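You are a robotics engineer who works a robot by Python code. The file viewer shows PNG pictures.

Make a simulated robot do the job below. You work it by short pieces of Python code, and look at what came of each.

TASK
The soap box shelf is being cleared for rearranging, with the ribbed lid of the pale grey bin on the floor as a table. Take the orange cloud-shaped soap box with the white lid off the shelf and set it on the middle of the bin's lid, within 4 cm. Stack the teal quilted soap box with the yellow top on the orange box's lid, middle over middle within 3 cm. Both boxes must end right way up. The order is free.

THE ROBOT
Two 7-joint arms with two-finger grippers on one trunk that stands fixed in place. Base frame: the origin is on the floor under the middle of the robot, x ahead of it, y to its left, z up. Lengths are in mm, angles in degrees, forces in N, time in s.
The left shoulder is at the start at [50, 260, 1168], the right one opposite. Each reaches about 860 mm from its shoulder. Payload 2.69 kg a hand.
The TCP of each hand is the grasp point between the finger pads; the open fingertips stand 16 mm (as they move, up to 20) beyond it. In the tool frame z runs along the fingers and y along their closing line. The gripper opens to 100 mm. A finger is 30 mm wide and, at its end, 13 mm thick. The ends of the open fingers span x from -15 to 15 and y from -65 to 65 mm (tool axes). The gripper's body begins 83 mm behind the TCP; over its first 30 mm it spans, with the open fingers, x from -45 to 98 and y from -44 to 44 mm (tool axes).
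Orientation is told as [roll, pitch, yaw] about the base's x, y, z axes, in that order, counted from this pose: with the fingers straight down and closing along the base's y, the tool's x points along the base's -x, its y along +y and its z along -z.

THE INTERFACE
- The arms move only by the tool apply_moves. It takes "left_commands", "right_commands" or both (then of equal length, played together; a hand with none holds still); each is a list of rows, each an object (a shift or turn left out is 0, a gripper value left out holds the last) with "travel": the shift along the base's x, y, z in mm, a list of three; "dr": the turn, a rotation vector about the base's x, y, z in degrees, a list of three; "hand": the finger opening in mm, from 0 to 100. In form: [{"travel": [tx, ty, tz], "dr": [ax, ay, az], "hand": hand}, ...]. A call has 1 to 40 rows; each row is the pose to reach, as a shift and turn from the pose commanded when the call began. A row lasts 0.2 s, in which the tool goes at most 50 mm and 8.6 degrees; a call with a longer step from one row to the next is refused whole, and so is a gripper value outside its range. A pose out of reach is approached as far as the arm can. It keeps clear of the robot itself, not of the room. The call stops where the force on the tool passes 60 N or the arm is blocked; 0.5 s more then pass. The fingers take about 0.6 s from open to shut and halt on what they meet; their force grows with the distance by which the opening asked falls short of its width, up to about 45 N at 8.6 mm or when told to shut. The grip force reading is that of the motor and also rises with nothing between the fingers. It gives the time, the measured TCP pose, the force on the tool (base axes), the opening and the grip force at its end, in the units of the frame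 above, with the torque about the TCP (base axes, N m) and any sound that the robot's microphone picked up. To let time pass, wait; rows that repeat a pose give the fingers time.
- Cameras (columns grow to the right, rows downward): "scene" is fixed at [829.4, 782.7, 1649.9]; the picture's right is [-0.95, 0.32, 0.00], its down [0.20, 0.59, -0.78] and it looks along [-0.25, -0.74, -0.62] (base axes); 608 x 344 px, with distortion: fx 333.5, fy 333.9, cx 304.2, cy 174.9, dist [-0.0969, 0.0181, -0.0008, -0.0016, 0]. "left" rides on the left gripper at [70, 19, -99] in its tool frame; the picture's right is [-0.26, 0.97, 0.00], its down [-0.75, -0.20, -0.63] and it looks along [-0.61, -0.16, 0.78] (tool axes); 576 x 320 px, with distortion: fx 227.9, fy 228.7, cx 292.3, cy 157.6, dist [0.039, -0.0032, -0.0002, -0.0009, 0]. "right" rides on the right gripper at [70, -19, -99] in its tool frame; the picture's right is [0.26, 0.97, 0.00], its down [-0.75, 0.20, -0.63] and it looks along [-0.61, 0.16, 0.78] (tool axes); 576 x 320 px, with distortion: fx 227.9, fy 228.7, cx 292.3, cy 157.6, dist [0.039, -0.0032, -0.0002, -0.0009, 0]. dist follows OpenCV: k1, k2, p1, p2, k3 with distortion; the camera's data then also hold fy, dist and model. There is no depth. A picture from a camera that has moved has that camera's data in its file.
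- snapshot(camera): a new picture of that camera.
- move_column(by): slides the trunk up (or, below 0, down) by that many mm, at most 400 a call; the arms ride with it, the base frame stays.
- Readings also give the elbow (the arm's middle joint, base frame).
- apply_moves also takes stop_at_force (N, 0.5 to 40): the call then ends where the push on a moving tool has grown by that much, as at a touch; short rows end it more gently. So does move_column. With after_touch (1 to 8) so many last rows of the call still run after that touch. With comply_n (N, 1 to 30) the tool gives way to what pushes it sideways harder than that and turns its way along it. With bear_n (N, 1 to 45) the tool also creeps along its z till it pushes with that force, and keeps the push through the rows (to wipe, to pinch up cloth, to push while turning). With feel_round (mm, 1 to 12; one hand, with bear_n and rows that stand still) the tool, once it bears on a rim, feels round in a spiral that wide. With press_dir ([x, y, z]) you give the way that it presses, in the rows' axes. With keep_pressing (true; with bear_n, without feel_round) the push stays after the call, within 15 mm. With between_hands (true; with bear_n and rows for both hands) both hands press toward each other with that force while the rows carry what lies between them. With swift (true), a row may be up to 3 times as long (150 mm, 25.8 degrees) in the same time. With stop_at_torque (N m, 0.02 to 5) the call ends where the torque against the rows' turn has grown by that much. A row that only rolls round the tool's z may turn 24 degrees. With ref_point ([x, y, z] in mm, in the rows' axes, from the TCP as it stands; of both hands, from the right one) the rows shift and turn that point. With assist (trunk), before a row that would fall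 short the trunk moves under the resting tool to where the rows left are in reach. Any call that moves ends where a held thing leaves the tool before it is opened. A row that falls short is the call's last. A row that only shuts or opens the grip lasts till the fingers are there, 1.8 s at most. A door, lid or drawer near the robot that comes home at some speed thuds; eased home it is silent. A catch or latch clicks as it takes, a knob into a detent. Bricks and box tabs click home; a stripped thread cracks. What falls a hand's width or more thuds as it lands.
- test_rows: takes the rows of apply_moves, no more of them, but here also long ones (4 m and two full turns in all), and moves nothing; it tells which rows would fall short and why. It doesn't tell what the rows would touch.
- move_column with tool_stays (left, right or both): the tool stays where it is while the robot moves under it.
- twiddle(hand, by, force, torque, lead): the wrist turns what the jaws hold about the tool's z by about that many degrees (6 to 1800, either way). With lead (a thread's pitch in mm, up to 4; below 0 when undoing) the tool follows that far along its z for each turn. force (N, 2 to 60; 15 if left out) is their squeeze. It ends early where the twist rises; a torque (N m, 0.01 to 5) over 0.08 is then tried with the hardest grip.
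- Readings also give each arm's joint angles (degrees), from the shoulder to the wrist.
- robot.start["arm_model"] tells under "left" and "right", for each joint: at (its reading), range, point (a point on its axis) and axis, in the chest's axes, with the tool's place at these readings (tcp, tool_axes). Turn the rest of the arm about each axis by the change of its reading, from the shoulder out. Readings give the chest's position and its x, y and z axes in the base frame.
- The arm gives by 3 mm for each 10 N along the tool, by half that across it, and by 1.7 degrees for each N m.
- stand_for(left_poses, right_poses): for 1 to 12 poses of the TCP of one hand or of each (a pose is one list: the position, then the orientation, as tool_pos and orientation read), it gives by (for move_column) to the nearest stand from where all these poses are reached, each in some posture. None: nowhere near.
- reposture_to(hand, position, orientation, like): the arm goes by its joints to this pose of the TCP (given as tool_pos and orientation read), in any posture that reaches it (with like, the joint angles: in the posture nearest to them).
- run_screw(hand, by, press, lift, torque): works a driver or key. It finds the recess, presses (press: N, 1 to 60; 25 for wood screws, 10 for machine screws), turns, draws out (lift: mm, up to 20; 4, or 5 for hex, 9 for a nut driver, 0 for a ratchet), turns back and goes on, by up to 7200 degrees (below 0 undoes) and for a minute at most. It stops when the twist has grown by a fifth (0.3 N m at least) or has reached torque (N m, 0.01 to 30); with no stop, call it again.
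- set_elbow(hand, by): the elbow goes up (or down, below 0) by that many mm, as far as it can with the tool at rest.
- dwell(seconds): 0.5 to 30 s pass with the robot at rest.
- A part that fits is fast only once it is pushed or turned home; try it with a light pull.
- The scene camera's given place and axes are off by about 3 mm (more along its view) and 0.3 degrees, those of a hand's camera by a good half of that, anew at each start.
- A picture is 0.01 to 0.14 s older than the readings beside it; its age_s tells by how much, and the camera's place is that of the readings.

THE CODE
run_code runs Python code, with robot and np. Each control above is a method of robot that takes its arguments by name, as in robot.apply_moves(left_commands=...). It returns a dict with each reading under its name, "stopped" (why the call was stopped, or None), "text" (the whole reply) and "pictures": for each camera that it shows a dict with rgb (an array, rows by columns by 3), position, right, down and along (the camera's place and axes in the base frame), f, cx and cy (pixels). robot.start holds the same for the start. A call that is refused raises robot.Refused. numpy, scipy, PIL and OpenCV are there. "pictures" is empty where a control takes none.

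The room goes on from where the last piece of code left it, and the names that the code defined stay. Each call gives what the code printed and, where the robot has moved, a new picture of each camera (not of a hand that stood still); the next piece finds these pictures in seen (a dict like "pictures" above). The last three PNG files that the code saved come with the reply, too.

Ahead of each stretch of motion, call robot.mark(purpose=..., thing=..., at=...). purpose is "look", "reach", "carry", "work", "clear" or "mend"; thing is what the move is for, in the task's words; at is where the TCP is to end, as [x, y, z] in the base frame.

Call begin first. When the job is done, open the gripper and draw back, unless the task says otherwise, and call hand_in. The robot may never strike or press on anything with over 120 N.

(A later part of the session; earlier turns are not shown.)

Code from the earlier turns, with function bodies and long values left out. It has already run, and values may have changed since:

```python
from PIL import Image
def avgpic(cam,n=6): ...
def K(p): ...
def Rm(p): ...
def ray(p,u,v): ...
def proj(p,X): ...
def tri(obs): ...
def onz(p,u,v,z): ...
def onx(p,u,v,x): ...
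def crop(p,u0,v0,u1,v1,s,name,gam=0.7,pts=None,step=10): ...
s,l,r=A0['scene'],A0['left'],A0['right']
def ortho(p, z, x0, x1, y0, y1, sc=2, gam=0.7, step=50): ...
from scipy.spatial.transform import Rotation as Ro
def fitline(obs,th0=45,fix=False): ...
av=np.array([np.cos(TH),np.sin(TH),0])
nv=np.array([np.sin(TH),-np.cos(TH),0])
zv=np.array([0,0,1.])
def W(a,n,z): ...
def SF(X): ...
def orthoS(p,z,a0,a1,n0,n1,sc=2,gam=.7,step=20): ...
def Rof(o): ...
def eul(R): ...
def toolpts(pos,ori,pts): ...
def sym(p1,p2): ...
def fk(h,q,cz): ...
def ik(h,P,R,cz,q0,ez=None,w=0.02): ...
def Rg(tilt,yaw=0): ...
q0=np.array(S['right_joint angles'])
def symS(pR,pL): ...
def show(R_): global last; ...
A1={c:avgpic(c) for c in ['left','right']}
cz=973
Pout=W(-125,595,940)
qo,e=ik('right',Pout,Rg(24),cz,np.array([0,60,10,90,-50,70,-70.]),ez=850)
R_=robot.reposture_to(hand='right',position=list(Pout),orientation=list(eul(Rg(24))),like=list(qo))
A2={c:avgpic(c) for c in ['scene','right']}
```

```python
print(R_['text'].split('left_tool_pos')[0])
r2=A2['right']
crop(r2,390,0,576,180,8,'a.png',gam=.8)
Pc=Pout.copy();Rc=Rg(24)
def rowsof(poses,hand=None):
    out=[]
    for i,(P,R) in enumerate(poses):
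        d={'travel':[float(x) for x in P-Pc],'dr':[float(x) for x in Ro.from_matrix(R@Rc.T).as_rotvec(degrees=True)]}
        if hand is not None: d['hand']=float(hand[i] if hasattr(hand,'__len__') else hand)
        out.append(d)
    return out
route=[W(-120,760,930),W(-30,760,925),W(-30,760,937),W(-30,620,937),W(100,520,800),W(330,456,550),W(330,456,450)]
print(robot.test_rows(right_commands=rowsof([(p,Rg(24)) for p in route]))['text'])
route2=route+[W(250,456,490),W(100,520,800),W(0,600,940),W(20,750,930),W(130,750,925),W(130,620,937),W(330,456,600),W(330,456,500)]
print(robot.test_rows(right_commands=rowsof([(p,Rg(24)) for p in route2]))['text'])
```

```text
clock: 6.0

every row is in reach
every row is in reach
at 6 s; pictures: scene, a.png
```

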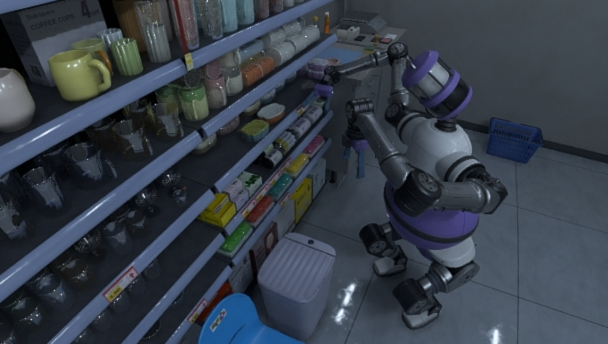

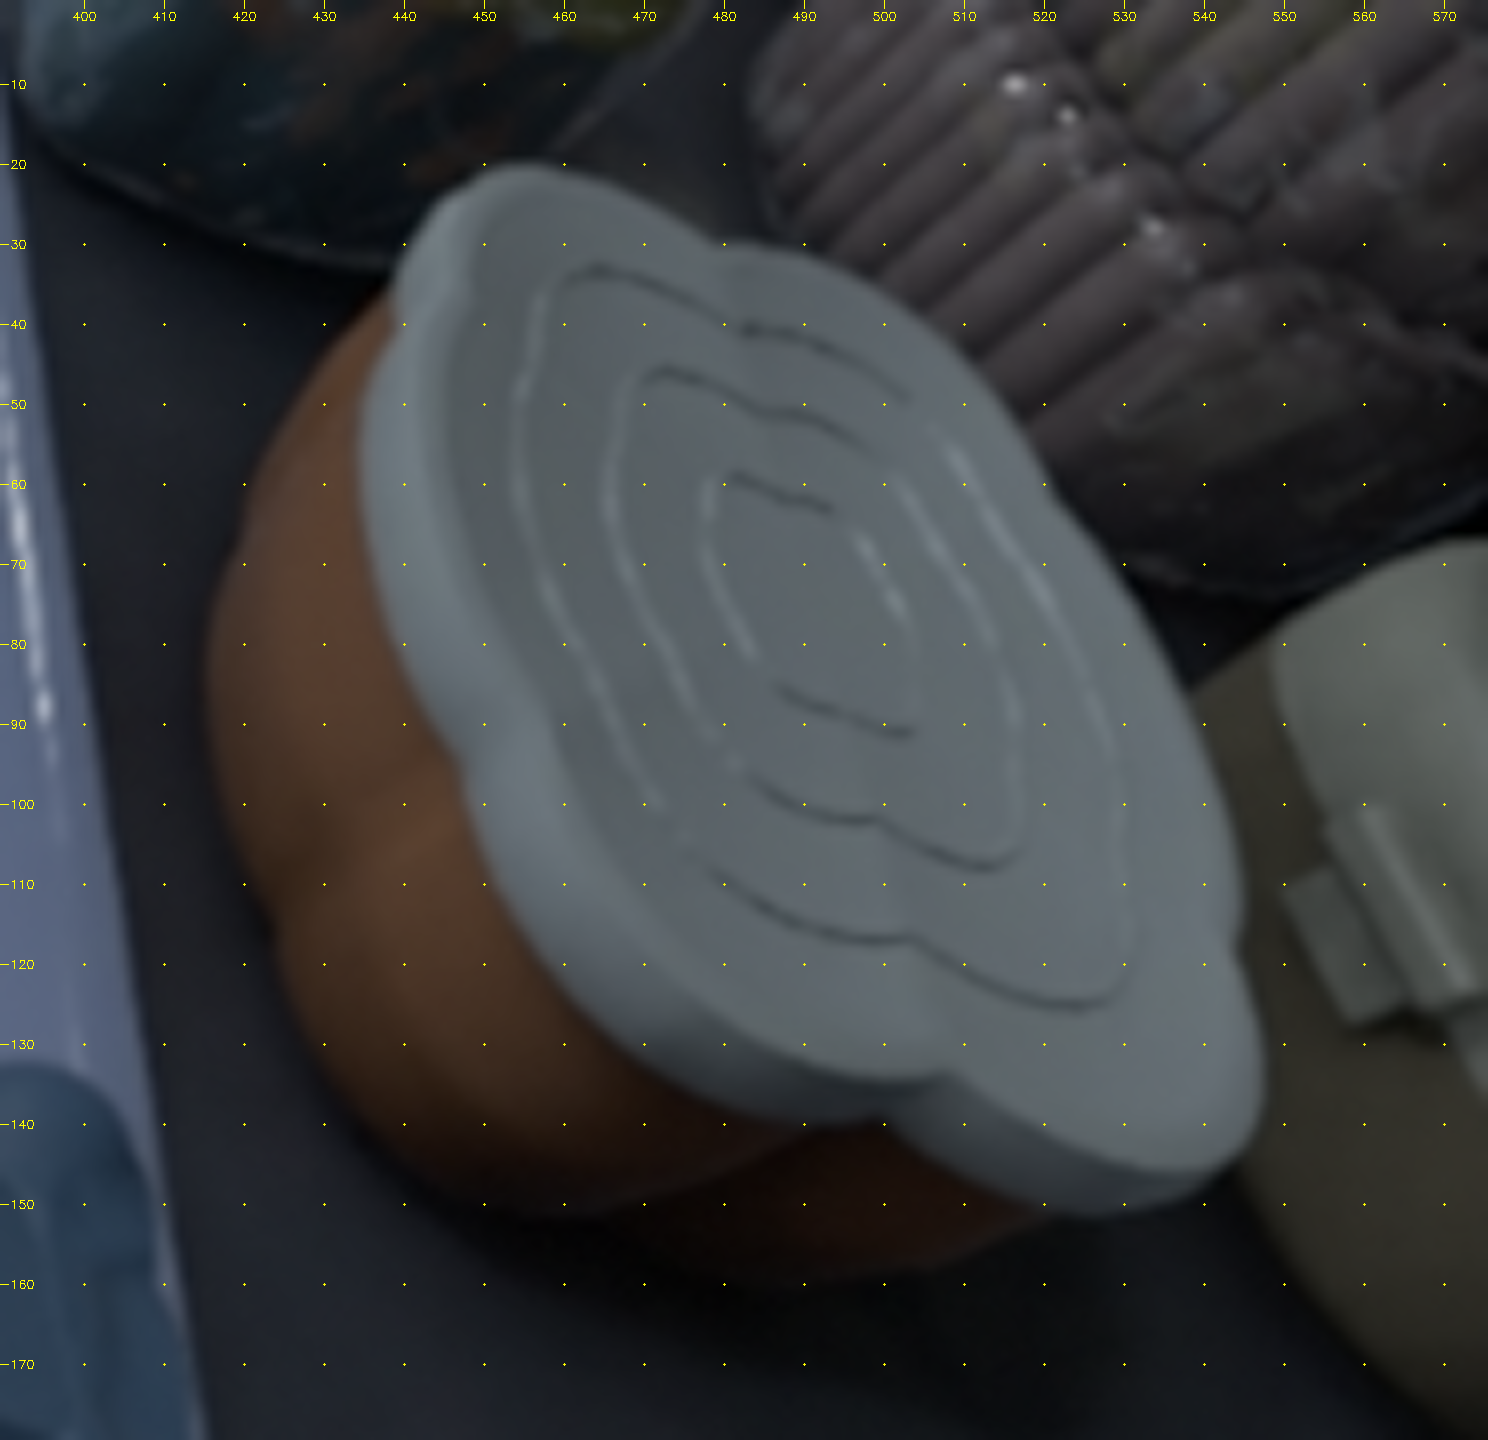

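```python
for nm,ob in (('notch -a',[(r2,508,133.5),(l,17,179),(s,279,104)]),('notch +a',[(r2,479,30),(r,205.5,175.5),(l,100,205)]),('notch +a rr',[(r2,479,30),(r,205.5,175.5)])):
    X,e=tri(ob);print(nm,SF(X),e)
print('rail top',fitline([(r2,390,0),(r2,401.5,90),(r2,415,178),(l,60,156.5),(l,120,175),(l,160,188.5),(l,220,207.5),(l,290.5,230.7),(r,96,0),(r,140,46.5),(r,200,111),(r,280,197),(r,329.5,250)]))
Image.fromarray(np.vstack([orthoS(p,938,-110,90,690,830,5,step=10) for p in (r2,r)])).save('a.png')
crop(A1['right'],0,170,280,320,6,'b.png')
```

```text
notch -a [-75.3 756.  939.3] [1.0, 2.9, 3.7]
notch +a [ 55.4 773.8 935.4] [1.8, 2.4, 1.9]
notch +a rr [ 52.2 771.  938.9] [1.3, 1.3]
rail top (array([ 45.3 , 711.28, 893.49]), array([ 1.4, -0.3, -0.5, -0.9, -1.3,  0.6,  0.4,  0.9,  0.2, -0. ,  0.5,
        0.4, -1.4]))
at 6 s; pictures: a.png, b.png
```

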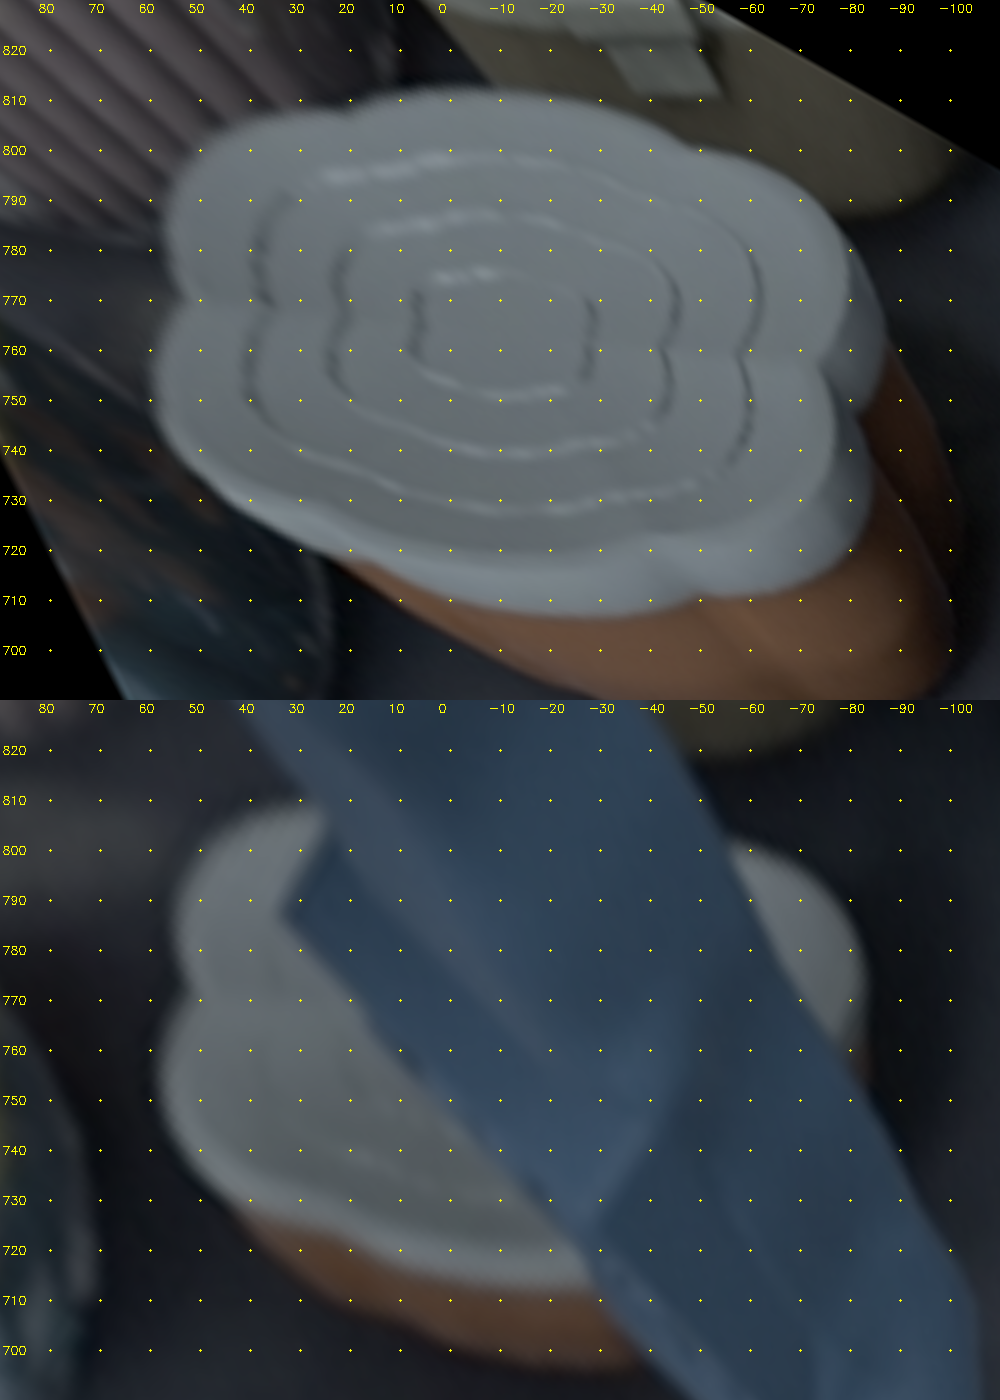

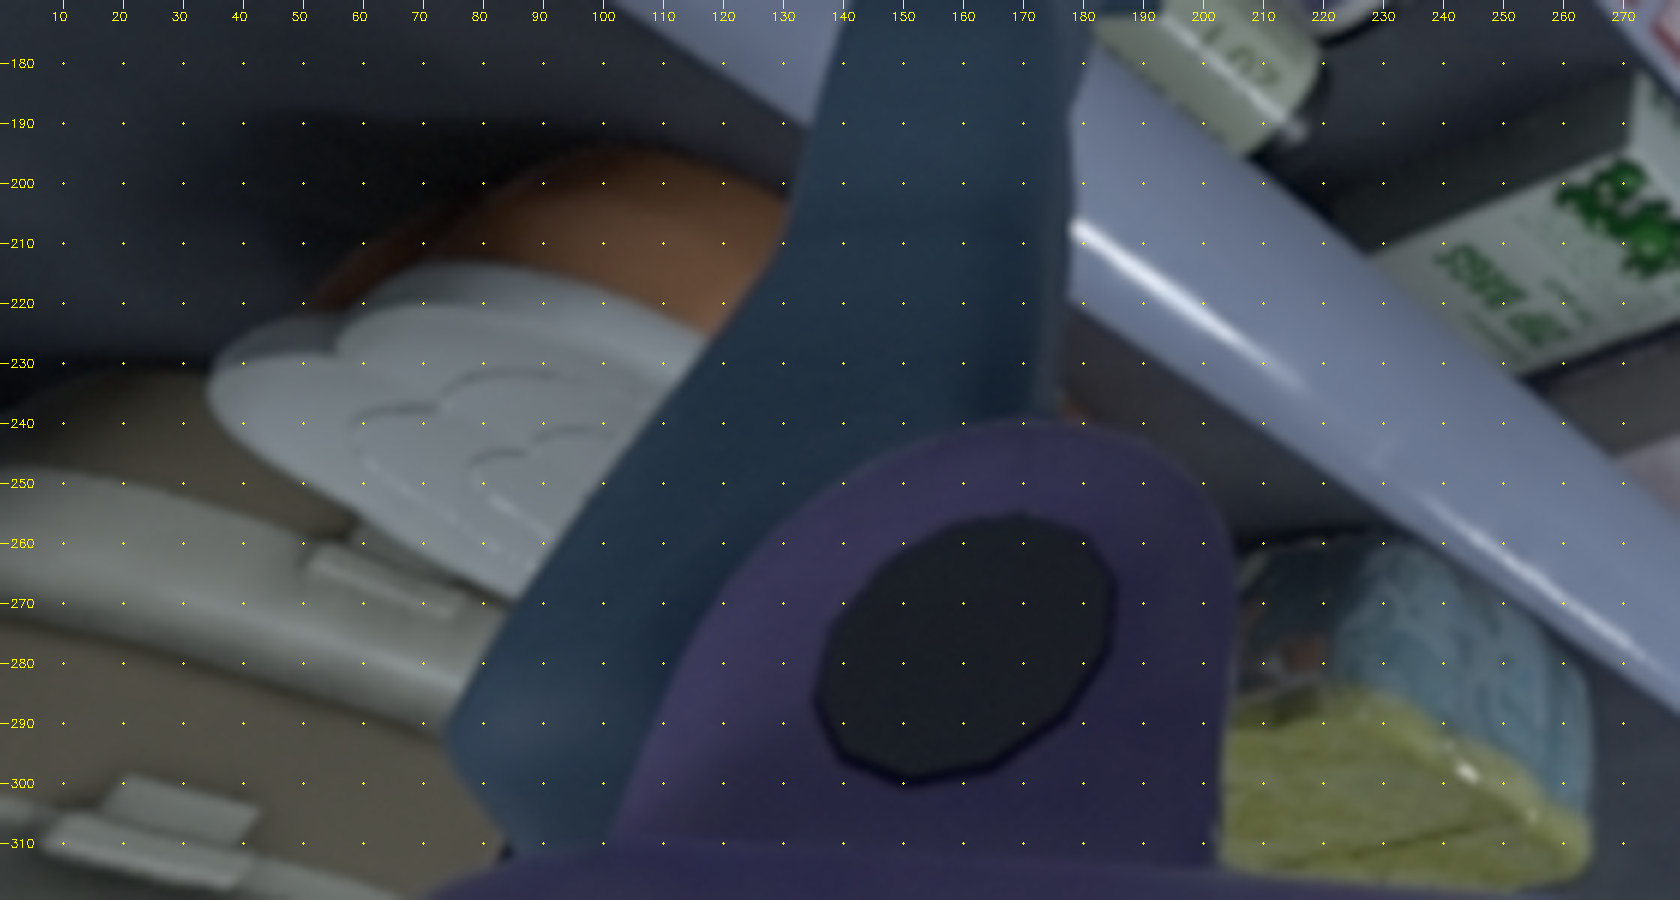

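```python
from scipy.spatial.transform import Slerp
def path(wps,vmax=35,rmax=6,blend=0,nmin=3):
    """smooth eased path through waypoints [(P,R)] from commanded pose; corners rounded by blend mm"""
    Ps=[Pc]+[np.array(w[0],float) for w in wps];Rs=[Rc]+[w[1] for w in wps]
    L=[0]
    for i in range(1,len(Ps)):
        L.append(L[-1]+max(np.linalg.norm(Ps[i]-Ps[i-1]),np.degrees(Ro.from_matrix(Rs[i]@Rs[i-1].T).magnitude())*vmax/rmax,1e-3))
    L=np.array(L);sl=Slerp(L,Ro.from_matrix(np.array(Rs)));Pa=np.array(Ps)
    lin=lambda u:np.array([np.interp(u,L,Pa[:,k]) for k in range(3)])
    bl=blend if hasattr(blend,'__len__') else [blend]*(len(Ps)-2)
    def pos(u):
        for i in range(1,len(Ps)-1):
            b=min(bl[i-1],(L[i]-L[i-1])/2,(L[i+1]-L[i])/2)
            if b>0 and abs(u-L[i])<b:
                t=(u-L[i]+b)/(2*b);return (1-t)**2*lin(L[i]-b)+2*t*(1-t)*Pa[i]+t*t*lin(L[i]+b)
        return lin(u)
    n=max(nmin,int(np.ceil(L[-1]/vmax+2)))
    w=np.array([min(1,(i+1)/3,(n-i)/3) for i in range(n)]);us=np.minimum(np.cumsum(w)/w.sum()*L[-1],L[-1])
    return [(pos(u),sl(u).as_matrix()) for u in us]
def go(poses,hand=None,**kw):
    global Pc,Rc
    R_=robot.apply_moves(right_commands=rowsof(poses,hand),**kw)
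    if R_['stopped'] is None: Pc,Rc=poses[-1][0].copy(),poses[-1][1].copy()
    else: Pc,Rc=np.array(R_['right_tool_pos'],float),Rof(R_['right_orientation'])
    show(R_)
    extra=[x for x in R_['text'].split('\n') if not x.startswith(('left_','right_','chest','trunk','clock'))]
    if extra: print(extra)
    return R_
yo=-5.7
ho=np.cos(np.radians(yo))*av-np.sin(np.radians(yo))*nv
Co=W(-11,764,0)
Ppre=Co-100*ho+928*zv
robot.mark(purpose='reach',thing='orange cloud-shaped soap box',at=list(Ppre))
R_=go(path([(Ppre,Rg(22,yo))],vmax=28))
A3={c:avgpic(c) for c in ['scene','right']}
crop(A3['right'],0,0,576,320,3,'a.png',step=20)
crop(A3['scene'],220,40,420,180,8,'b.png')
Image.fromarray(np.vstack([orthoS(p,938,-130,90,690,830,5,step=10) for p in (r2,A3['right'])])).save('c.png')
```

```text
stopped None clock 8.0
tcp [455.4, -610.5, 928.4] SF [-109.7  753.7  928.4] ori [-0.7, 67.9, -141.0] toolz [ 92.3   8.5 -37.6] tooly [-9.3 99.6 -0.5]
F [0.1, 0.2, 1.0] F_SF [ 0.2 -0.1  1. ] T [-0.02, -0.01, 0.0] w 99.9 gf 0.0
q [22.9, 107.0, -39.2, 75.3, -0.5, 63.1, -90.3] elbow [-386.9  431.2 1056.1] chest [-0.3, 0.2, 972.5]
["right joints allow a turn about the tool's z of: [300.0, -90.0]"]
at 8 s; pictures: scene, right, a.png, b.png, c.png
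```

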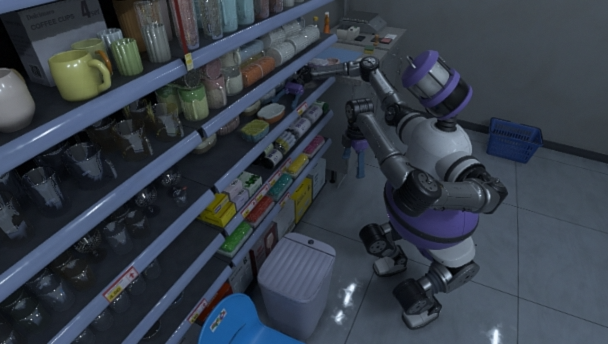

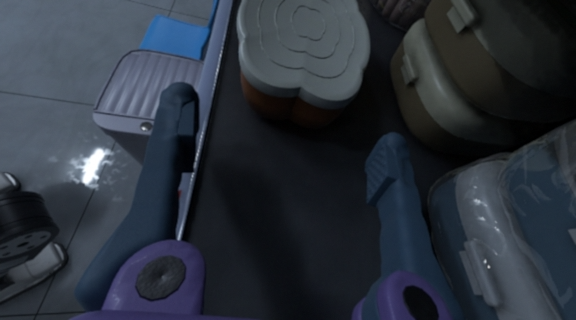

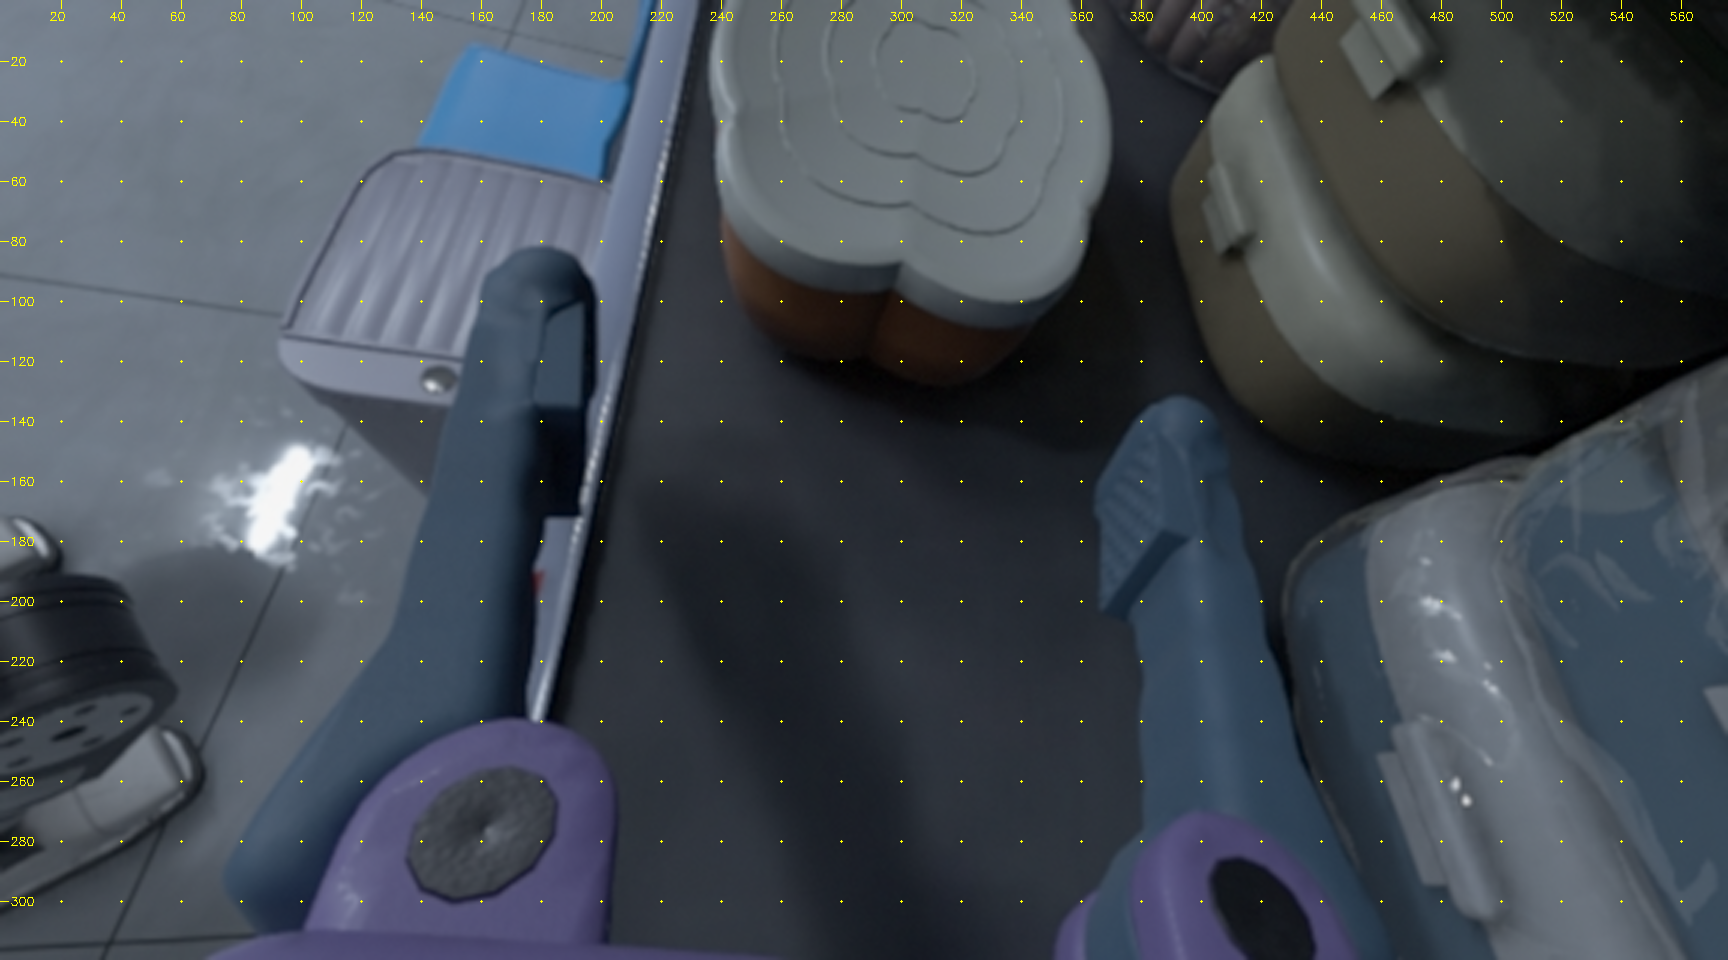

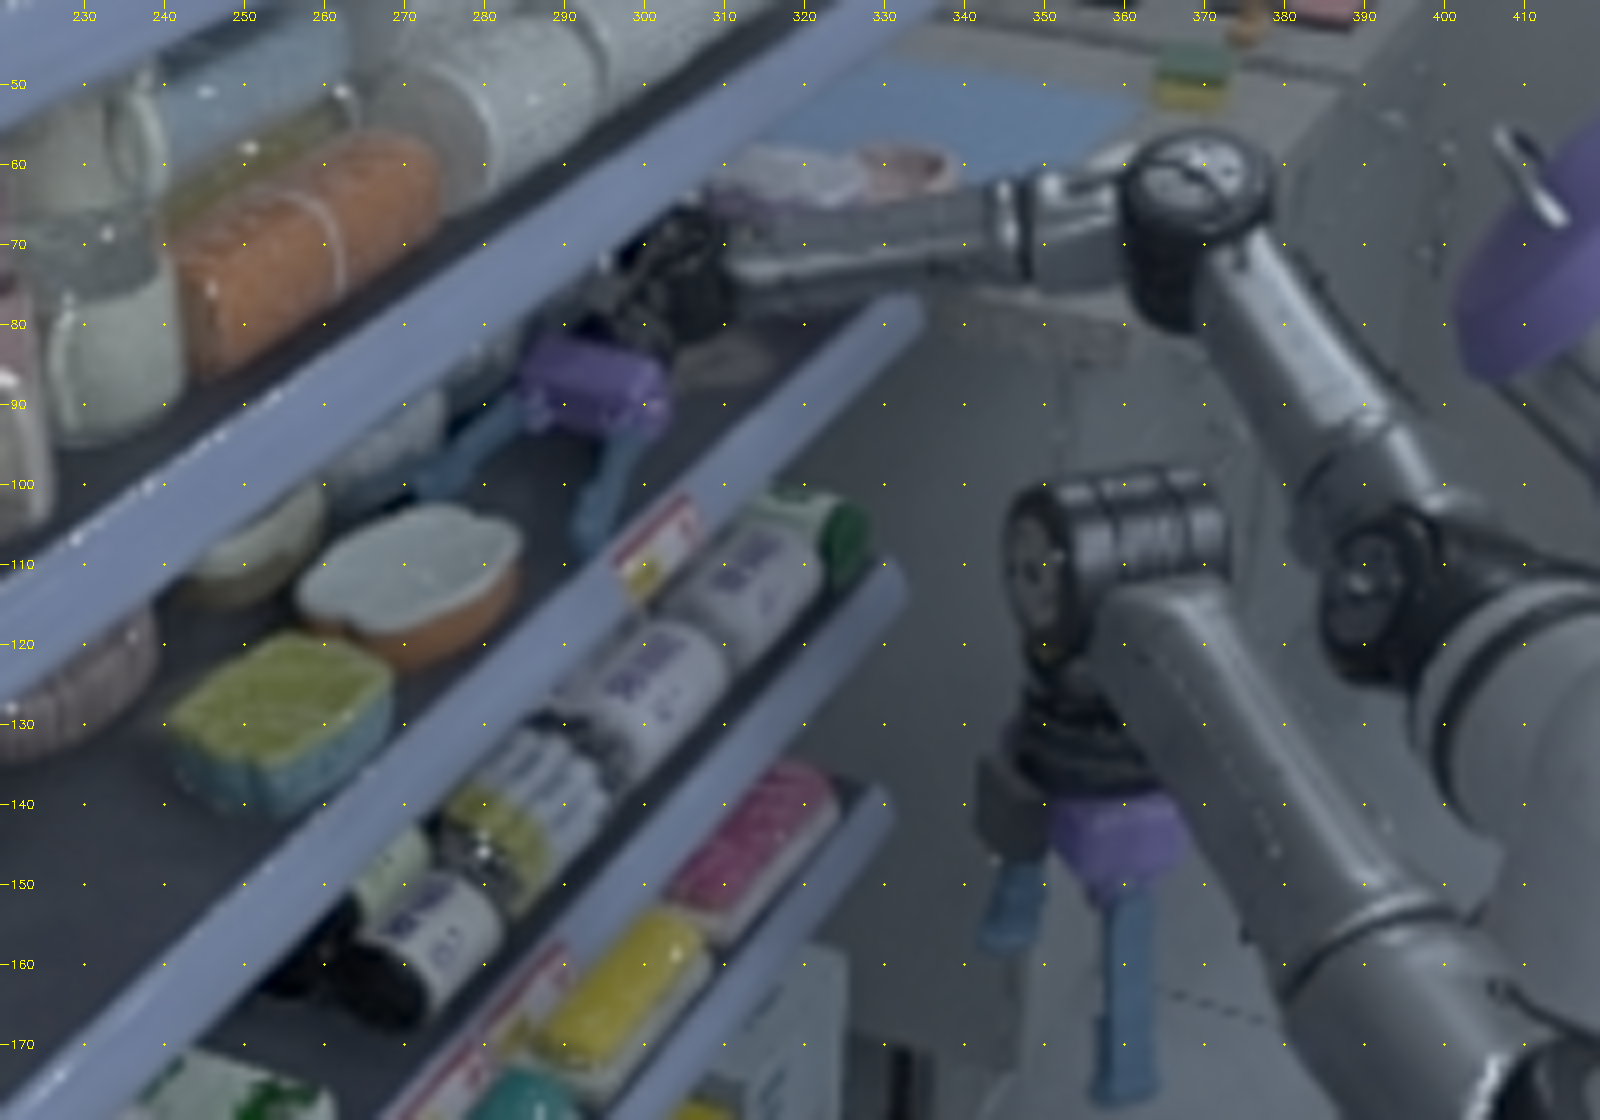

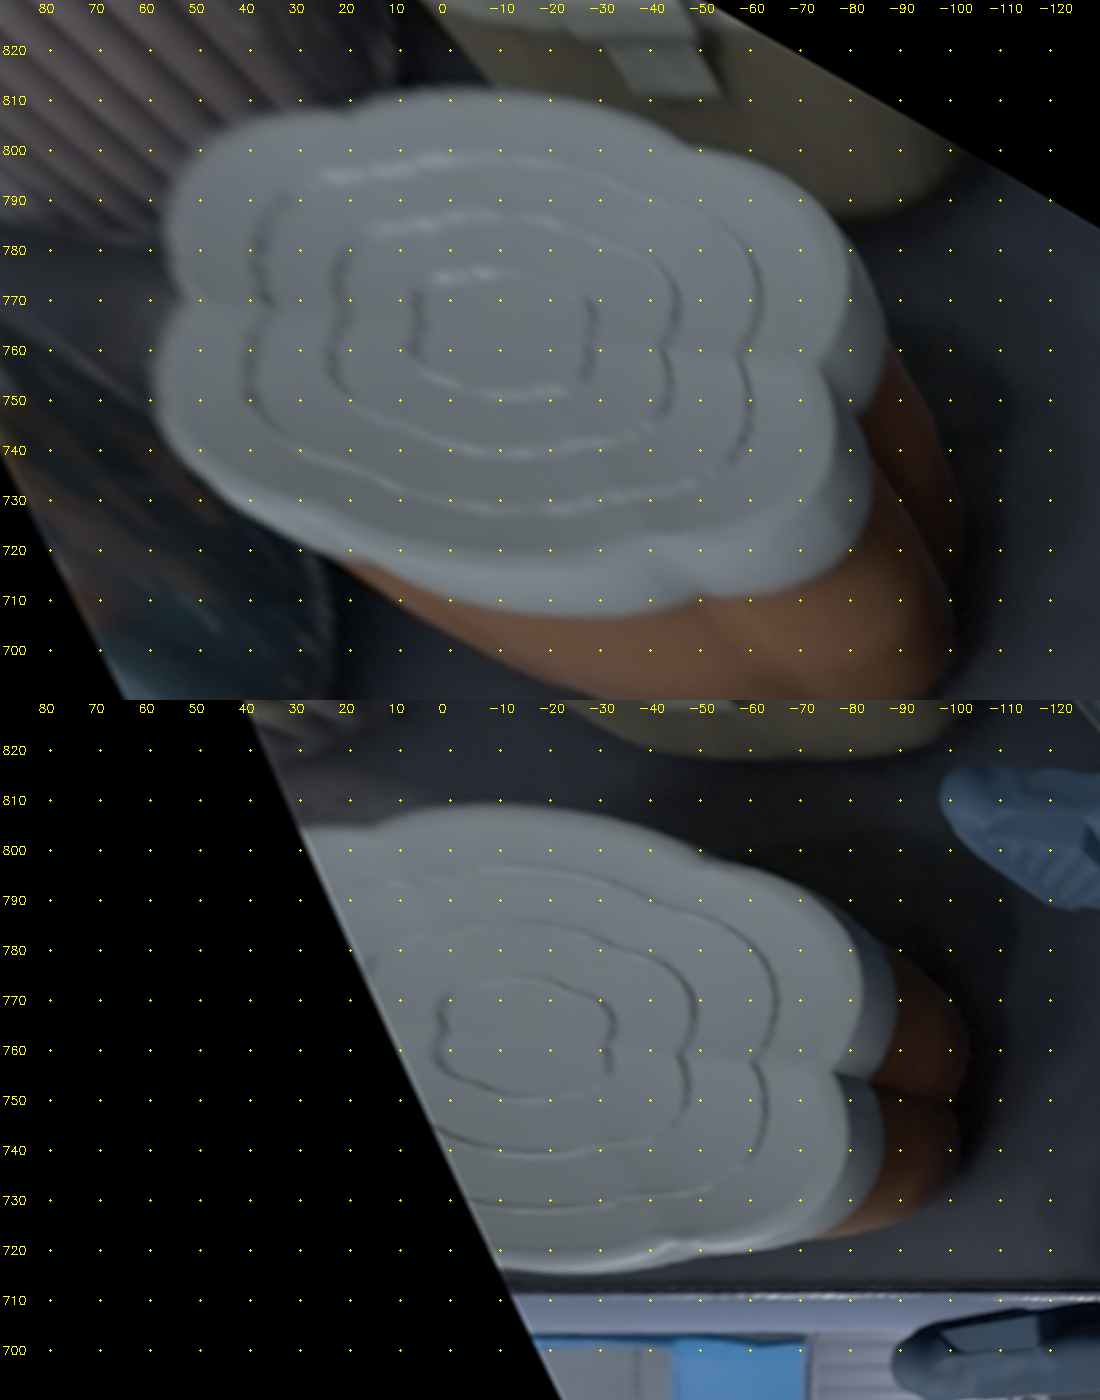

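```python
Co=W(-13,762.5,0)
Pg=Co-14*ho+927*zv
robot.mark(purpose='reach',thing='orange cloud-shaped soap box',at=list(Pg))
R_=go(path([(Pg,Rg(22,yo))],vmax=18))
A4={c:avgpic(c) for c in ['scene','right']}
crop(A4['right'],0,0,576,320,3,'a.png',step=20)
crop(A4['scene'],220,40,420,180,8,'b.png')
Image.fromarray(np.vstack([orthoS(p,938,-130,90,690,830,5,step=10) for p in (A4['right'],)])).save('c.png')
```

```text
stopped None clock 9.9
tcp [519.6, -557.2, 927.0] SF [-26.6 761.4 927. ] ori [-0.5, 67.9, -140.9] toolz [ 92.2   8.7 -37.6] tooly [-9.5 99.5 -0.3]
F [-0.3, 1.0, 0.9] F_SF [ 0.5 -0.9  0.9] T [-0.04, 0.02, 0.01] w 99.9 gf 0.1
q [4.8, 99.2, -10.8, 78.5, -14.5, 54.1, -78.1] elbow [-367.   459.6 1021.4] chest [-0.3, 0.1, 972.1]
["right joints allow a turn about the tool's z of: [290.0, -100.0]"]
at 10 s; pictures: scene, right, a.png, b.png, c.png
```

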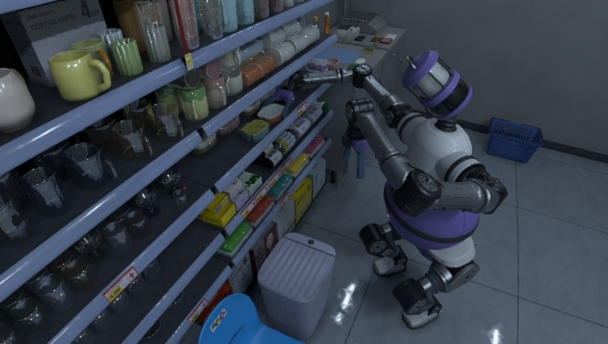

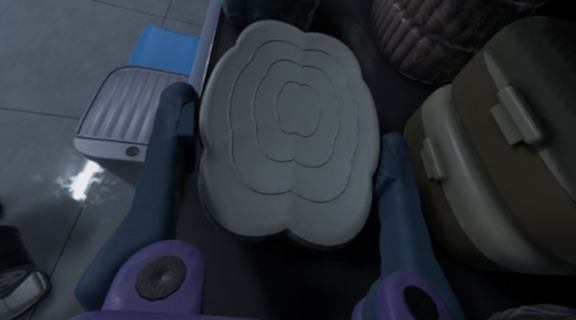

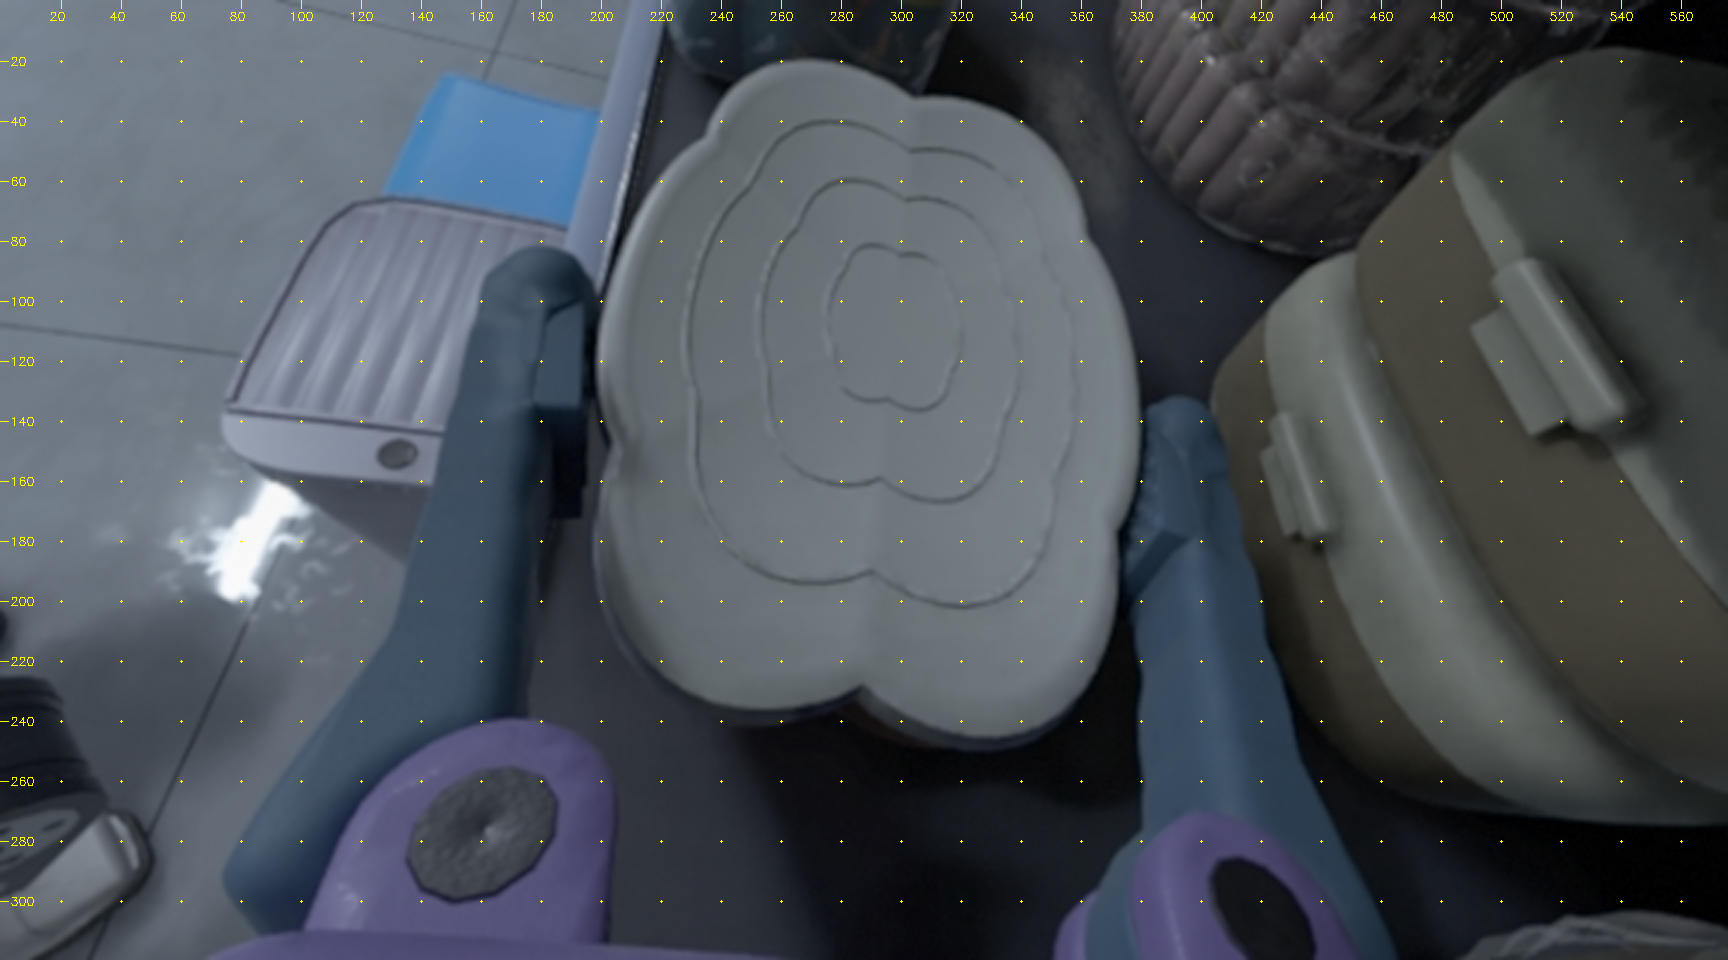

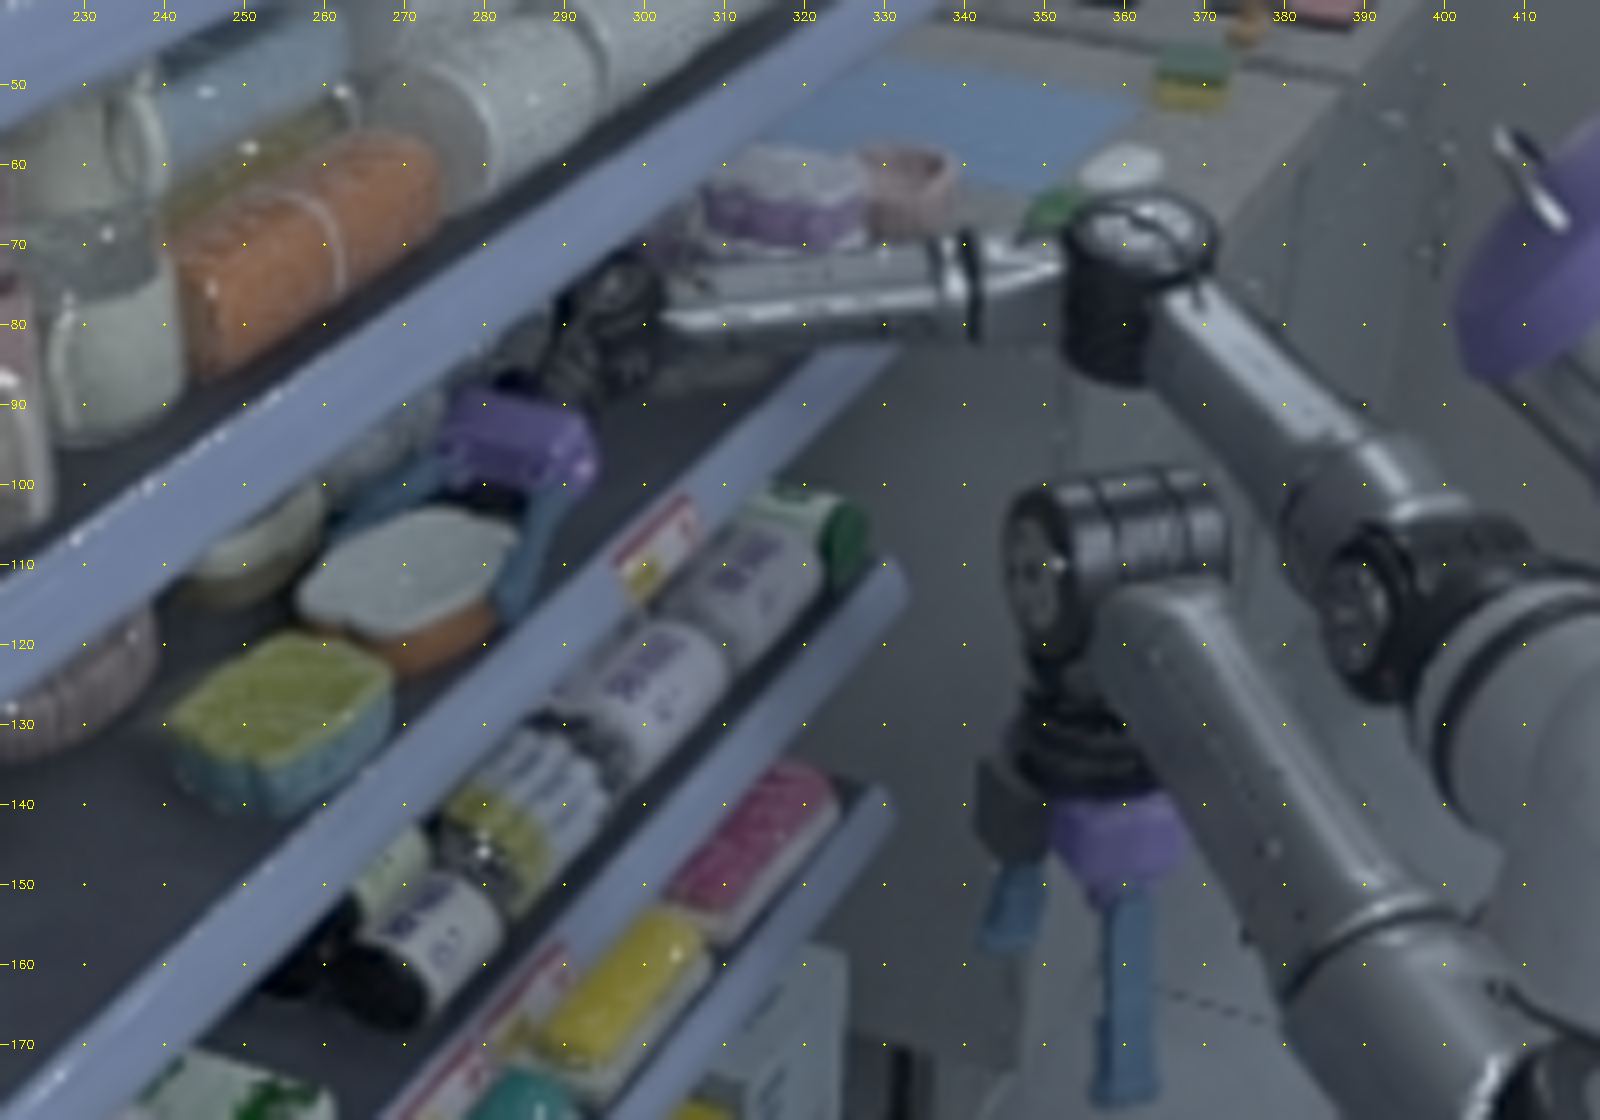

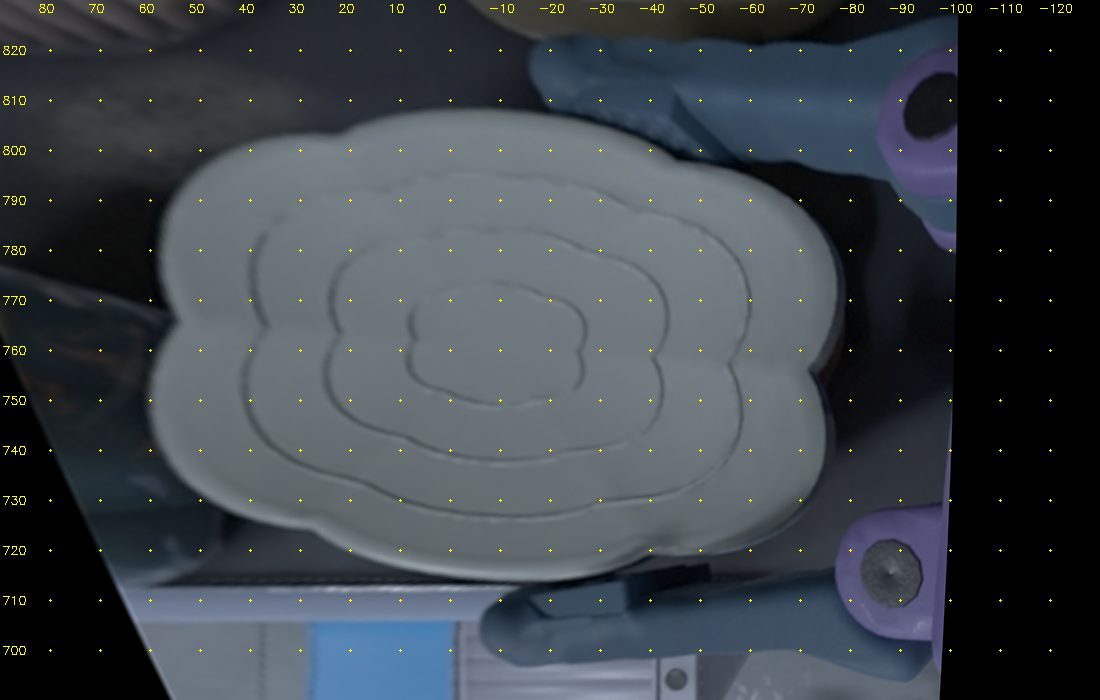

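```python
R_=go([(Pc,Rc)]*2,hand=88)
A5={c:avgpic(c) for c in ['scene','right']}
crop(A5['right'],0,0,576,320,3,'a.png',step=20)
Image.fromarray(np.vstack([orthoS(p,938,-130,90,690,830,5,step=10) for p in (A5['right'],)])).save('c.png')
```

```text
stopped None clock 10.8
tcp [519.6, -557.2, 927.2] SF [-26.6 761.4 927.2] ori [-0.3, 67.8, -140.8] toolz [ 92.2   8.8 -37.8] tooly [-9.6 99.5 -0.2]
F [0.3, 0.2, 0.7] F_SF [0.4 0.1 0.7] T [-0.02, -0.01, 0.03] w 98.3 gf 38.0
q [4.8, 99.2, -10.8, 78.5, -14.5, 54.1, -78.1] elbow [-369.1  461.3 1025.2] chest [-0.3, 0.1, 972.2]
["right joints allow a turn about the tool's z of: [290.0, -100.0]", 'heard: pop']
at 11 s; pictures: scene, a.png, c.png
```

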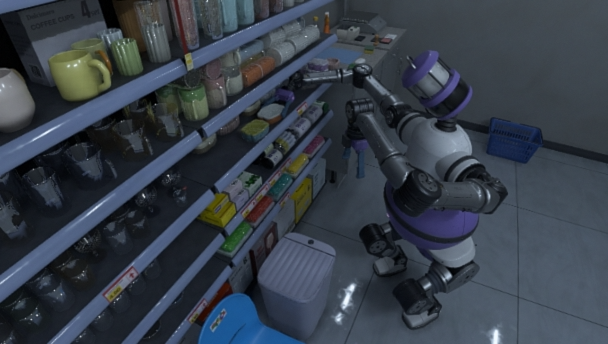

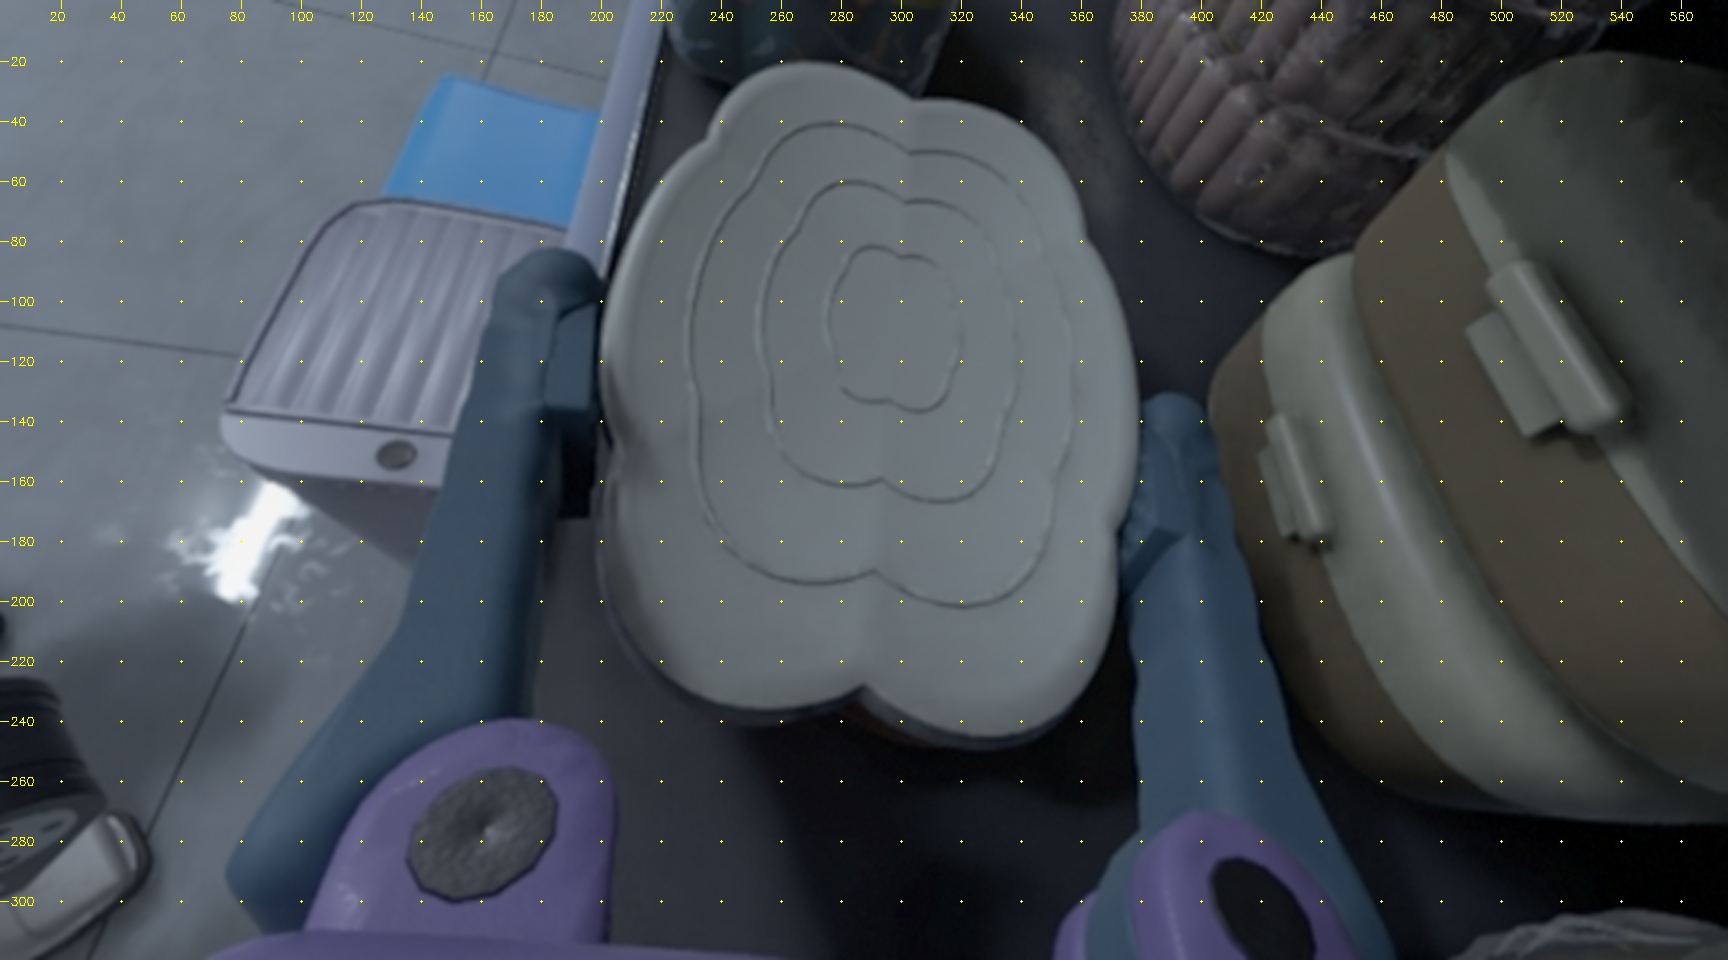

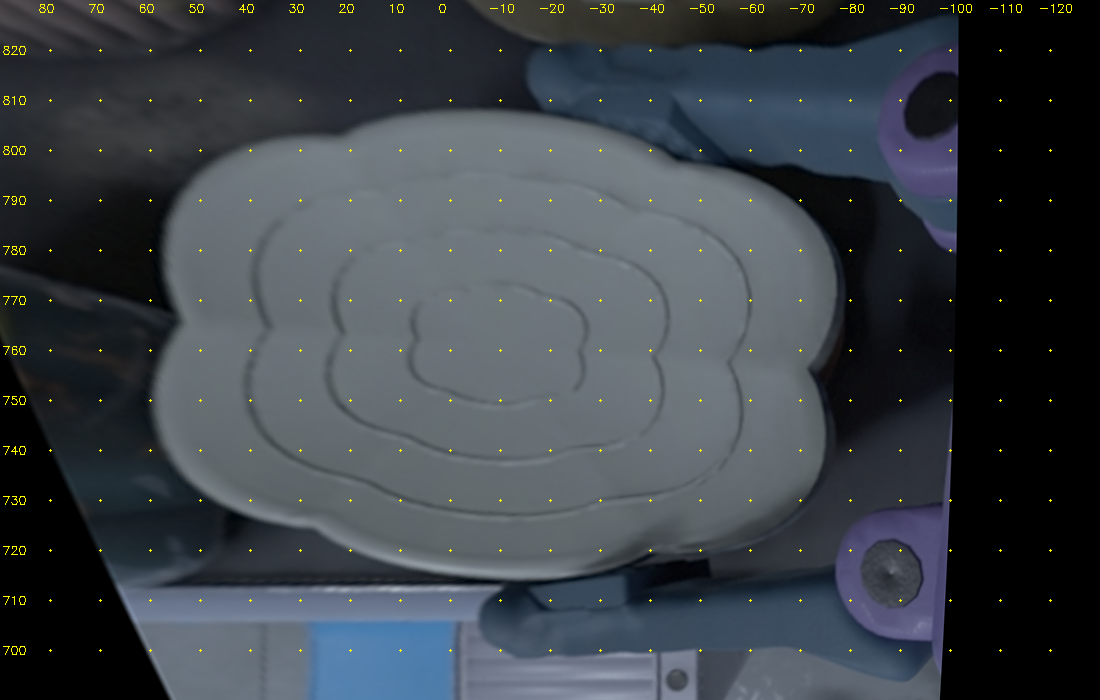

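```python
r3=A3['right'];r5=A5['right']
crop(r3,150,0,260,250,6,'a.png',gam=.55)
d=np.abs(A5['scene']['rgb']-A4['scene']['rgb']).max(2);print(d.max(),np.argwhere(d>18)[:20])
import matplotlib; matplotlib.use('Agg')
```

```text
61.83333333333333 [[ 55 419]
 [ 56 417]
 [ 56 418]
 [ 57 416]
 [ 57 417]
 [ 58 416]
 [ 77 329]
 [ 78 318]
 [ 78 323]
 [ 79 310]
 [ 79 313]
 [ 97 292]
 [ 97 293]
 [110 351]
 [110 352]
 [110 353]
 [111 352]
 [147 344]
 [174 467]
 [181 428]]
Traceback (most recent call last):
  File "code20", line 5, in <module>
    import matplotlib; matplotlib.use('Agg')
    ^^^^^^^^^^^^^^^^^
ModuleNotFoundError: No module named 'matplotlib'
at 11 s; pictures: a.png
```

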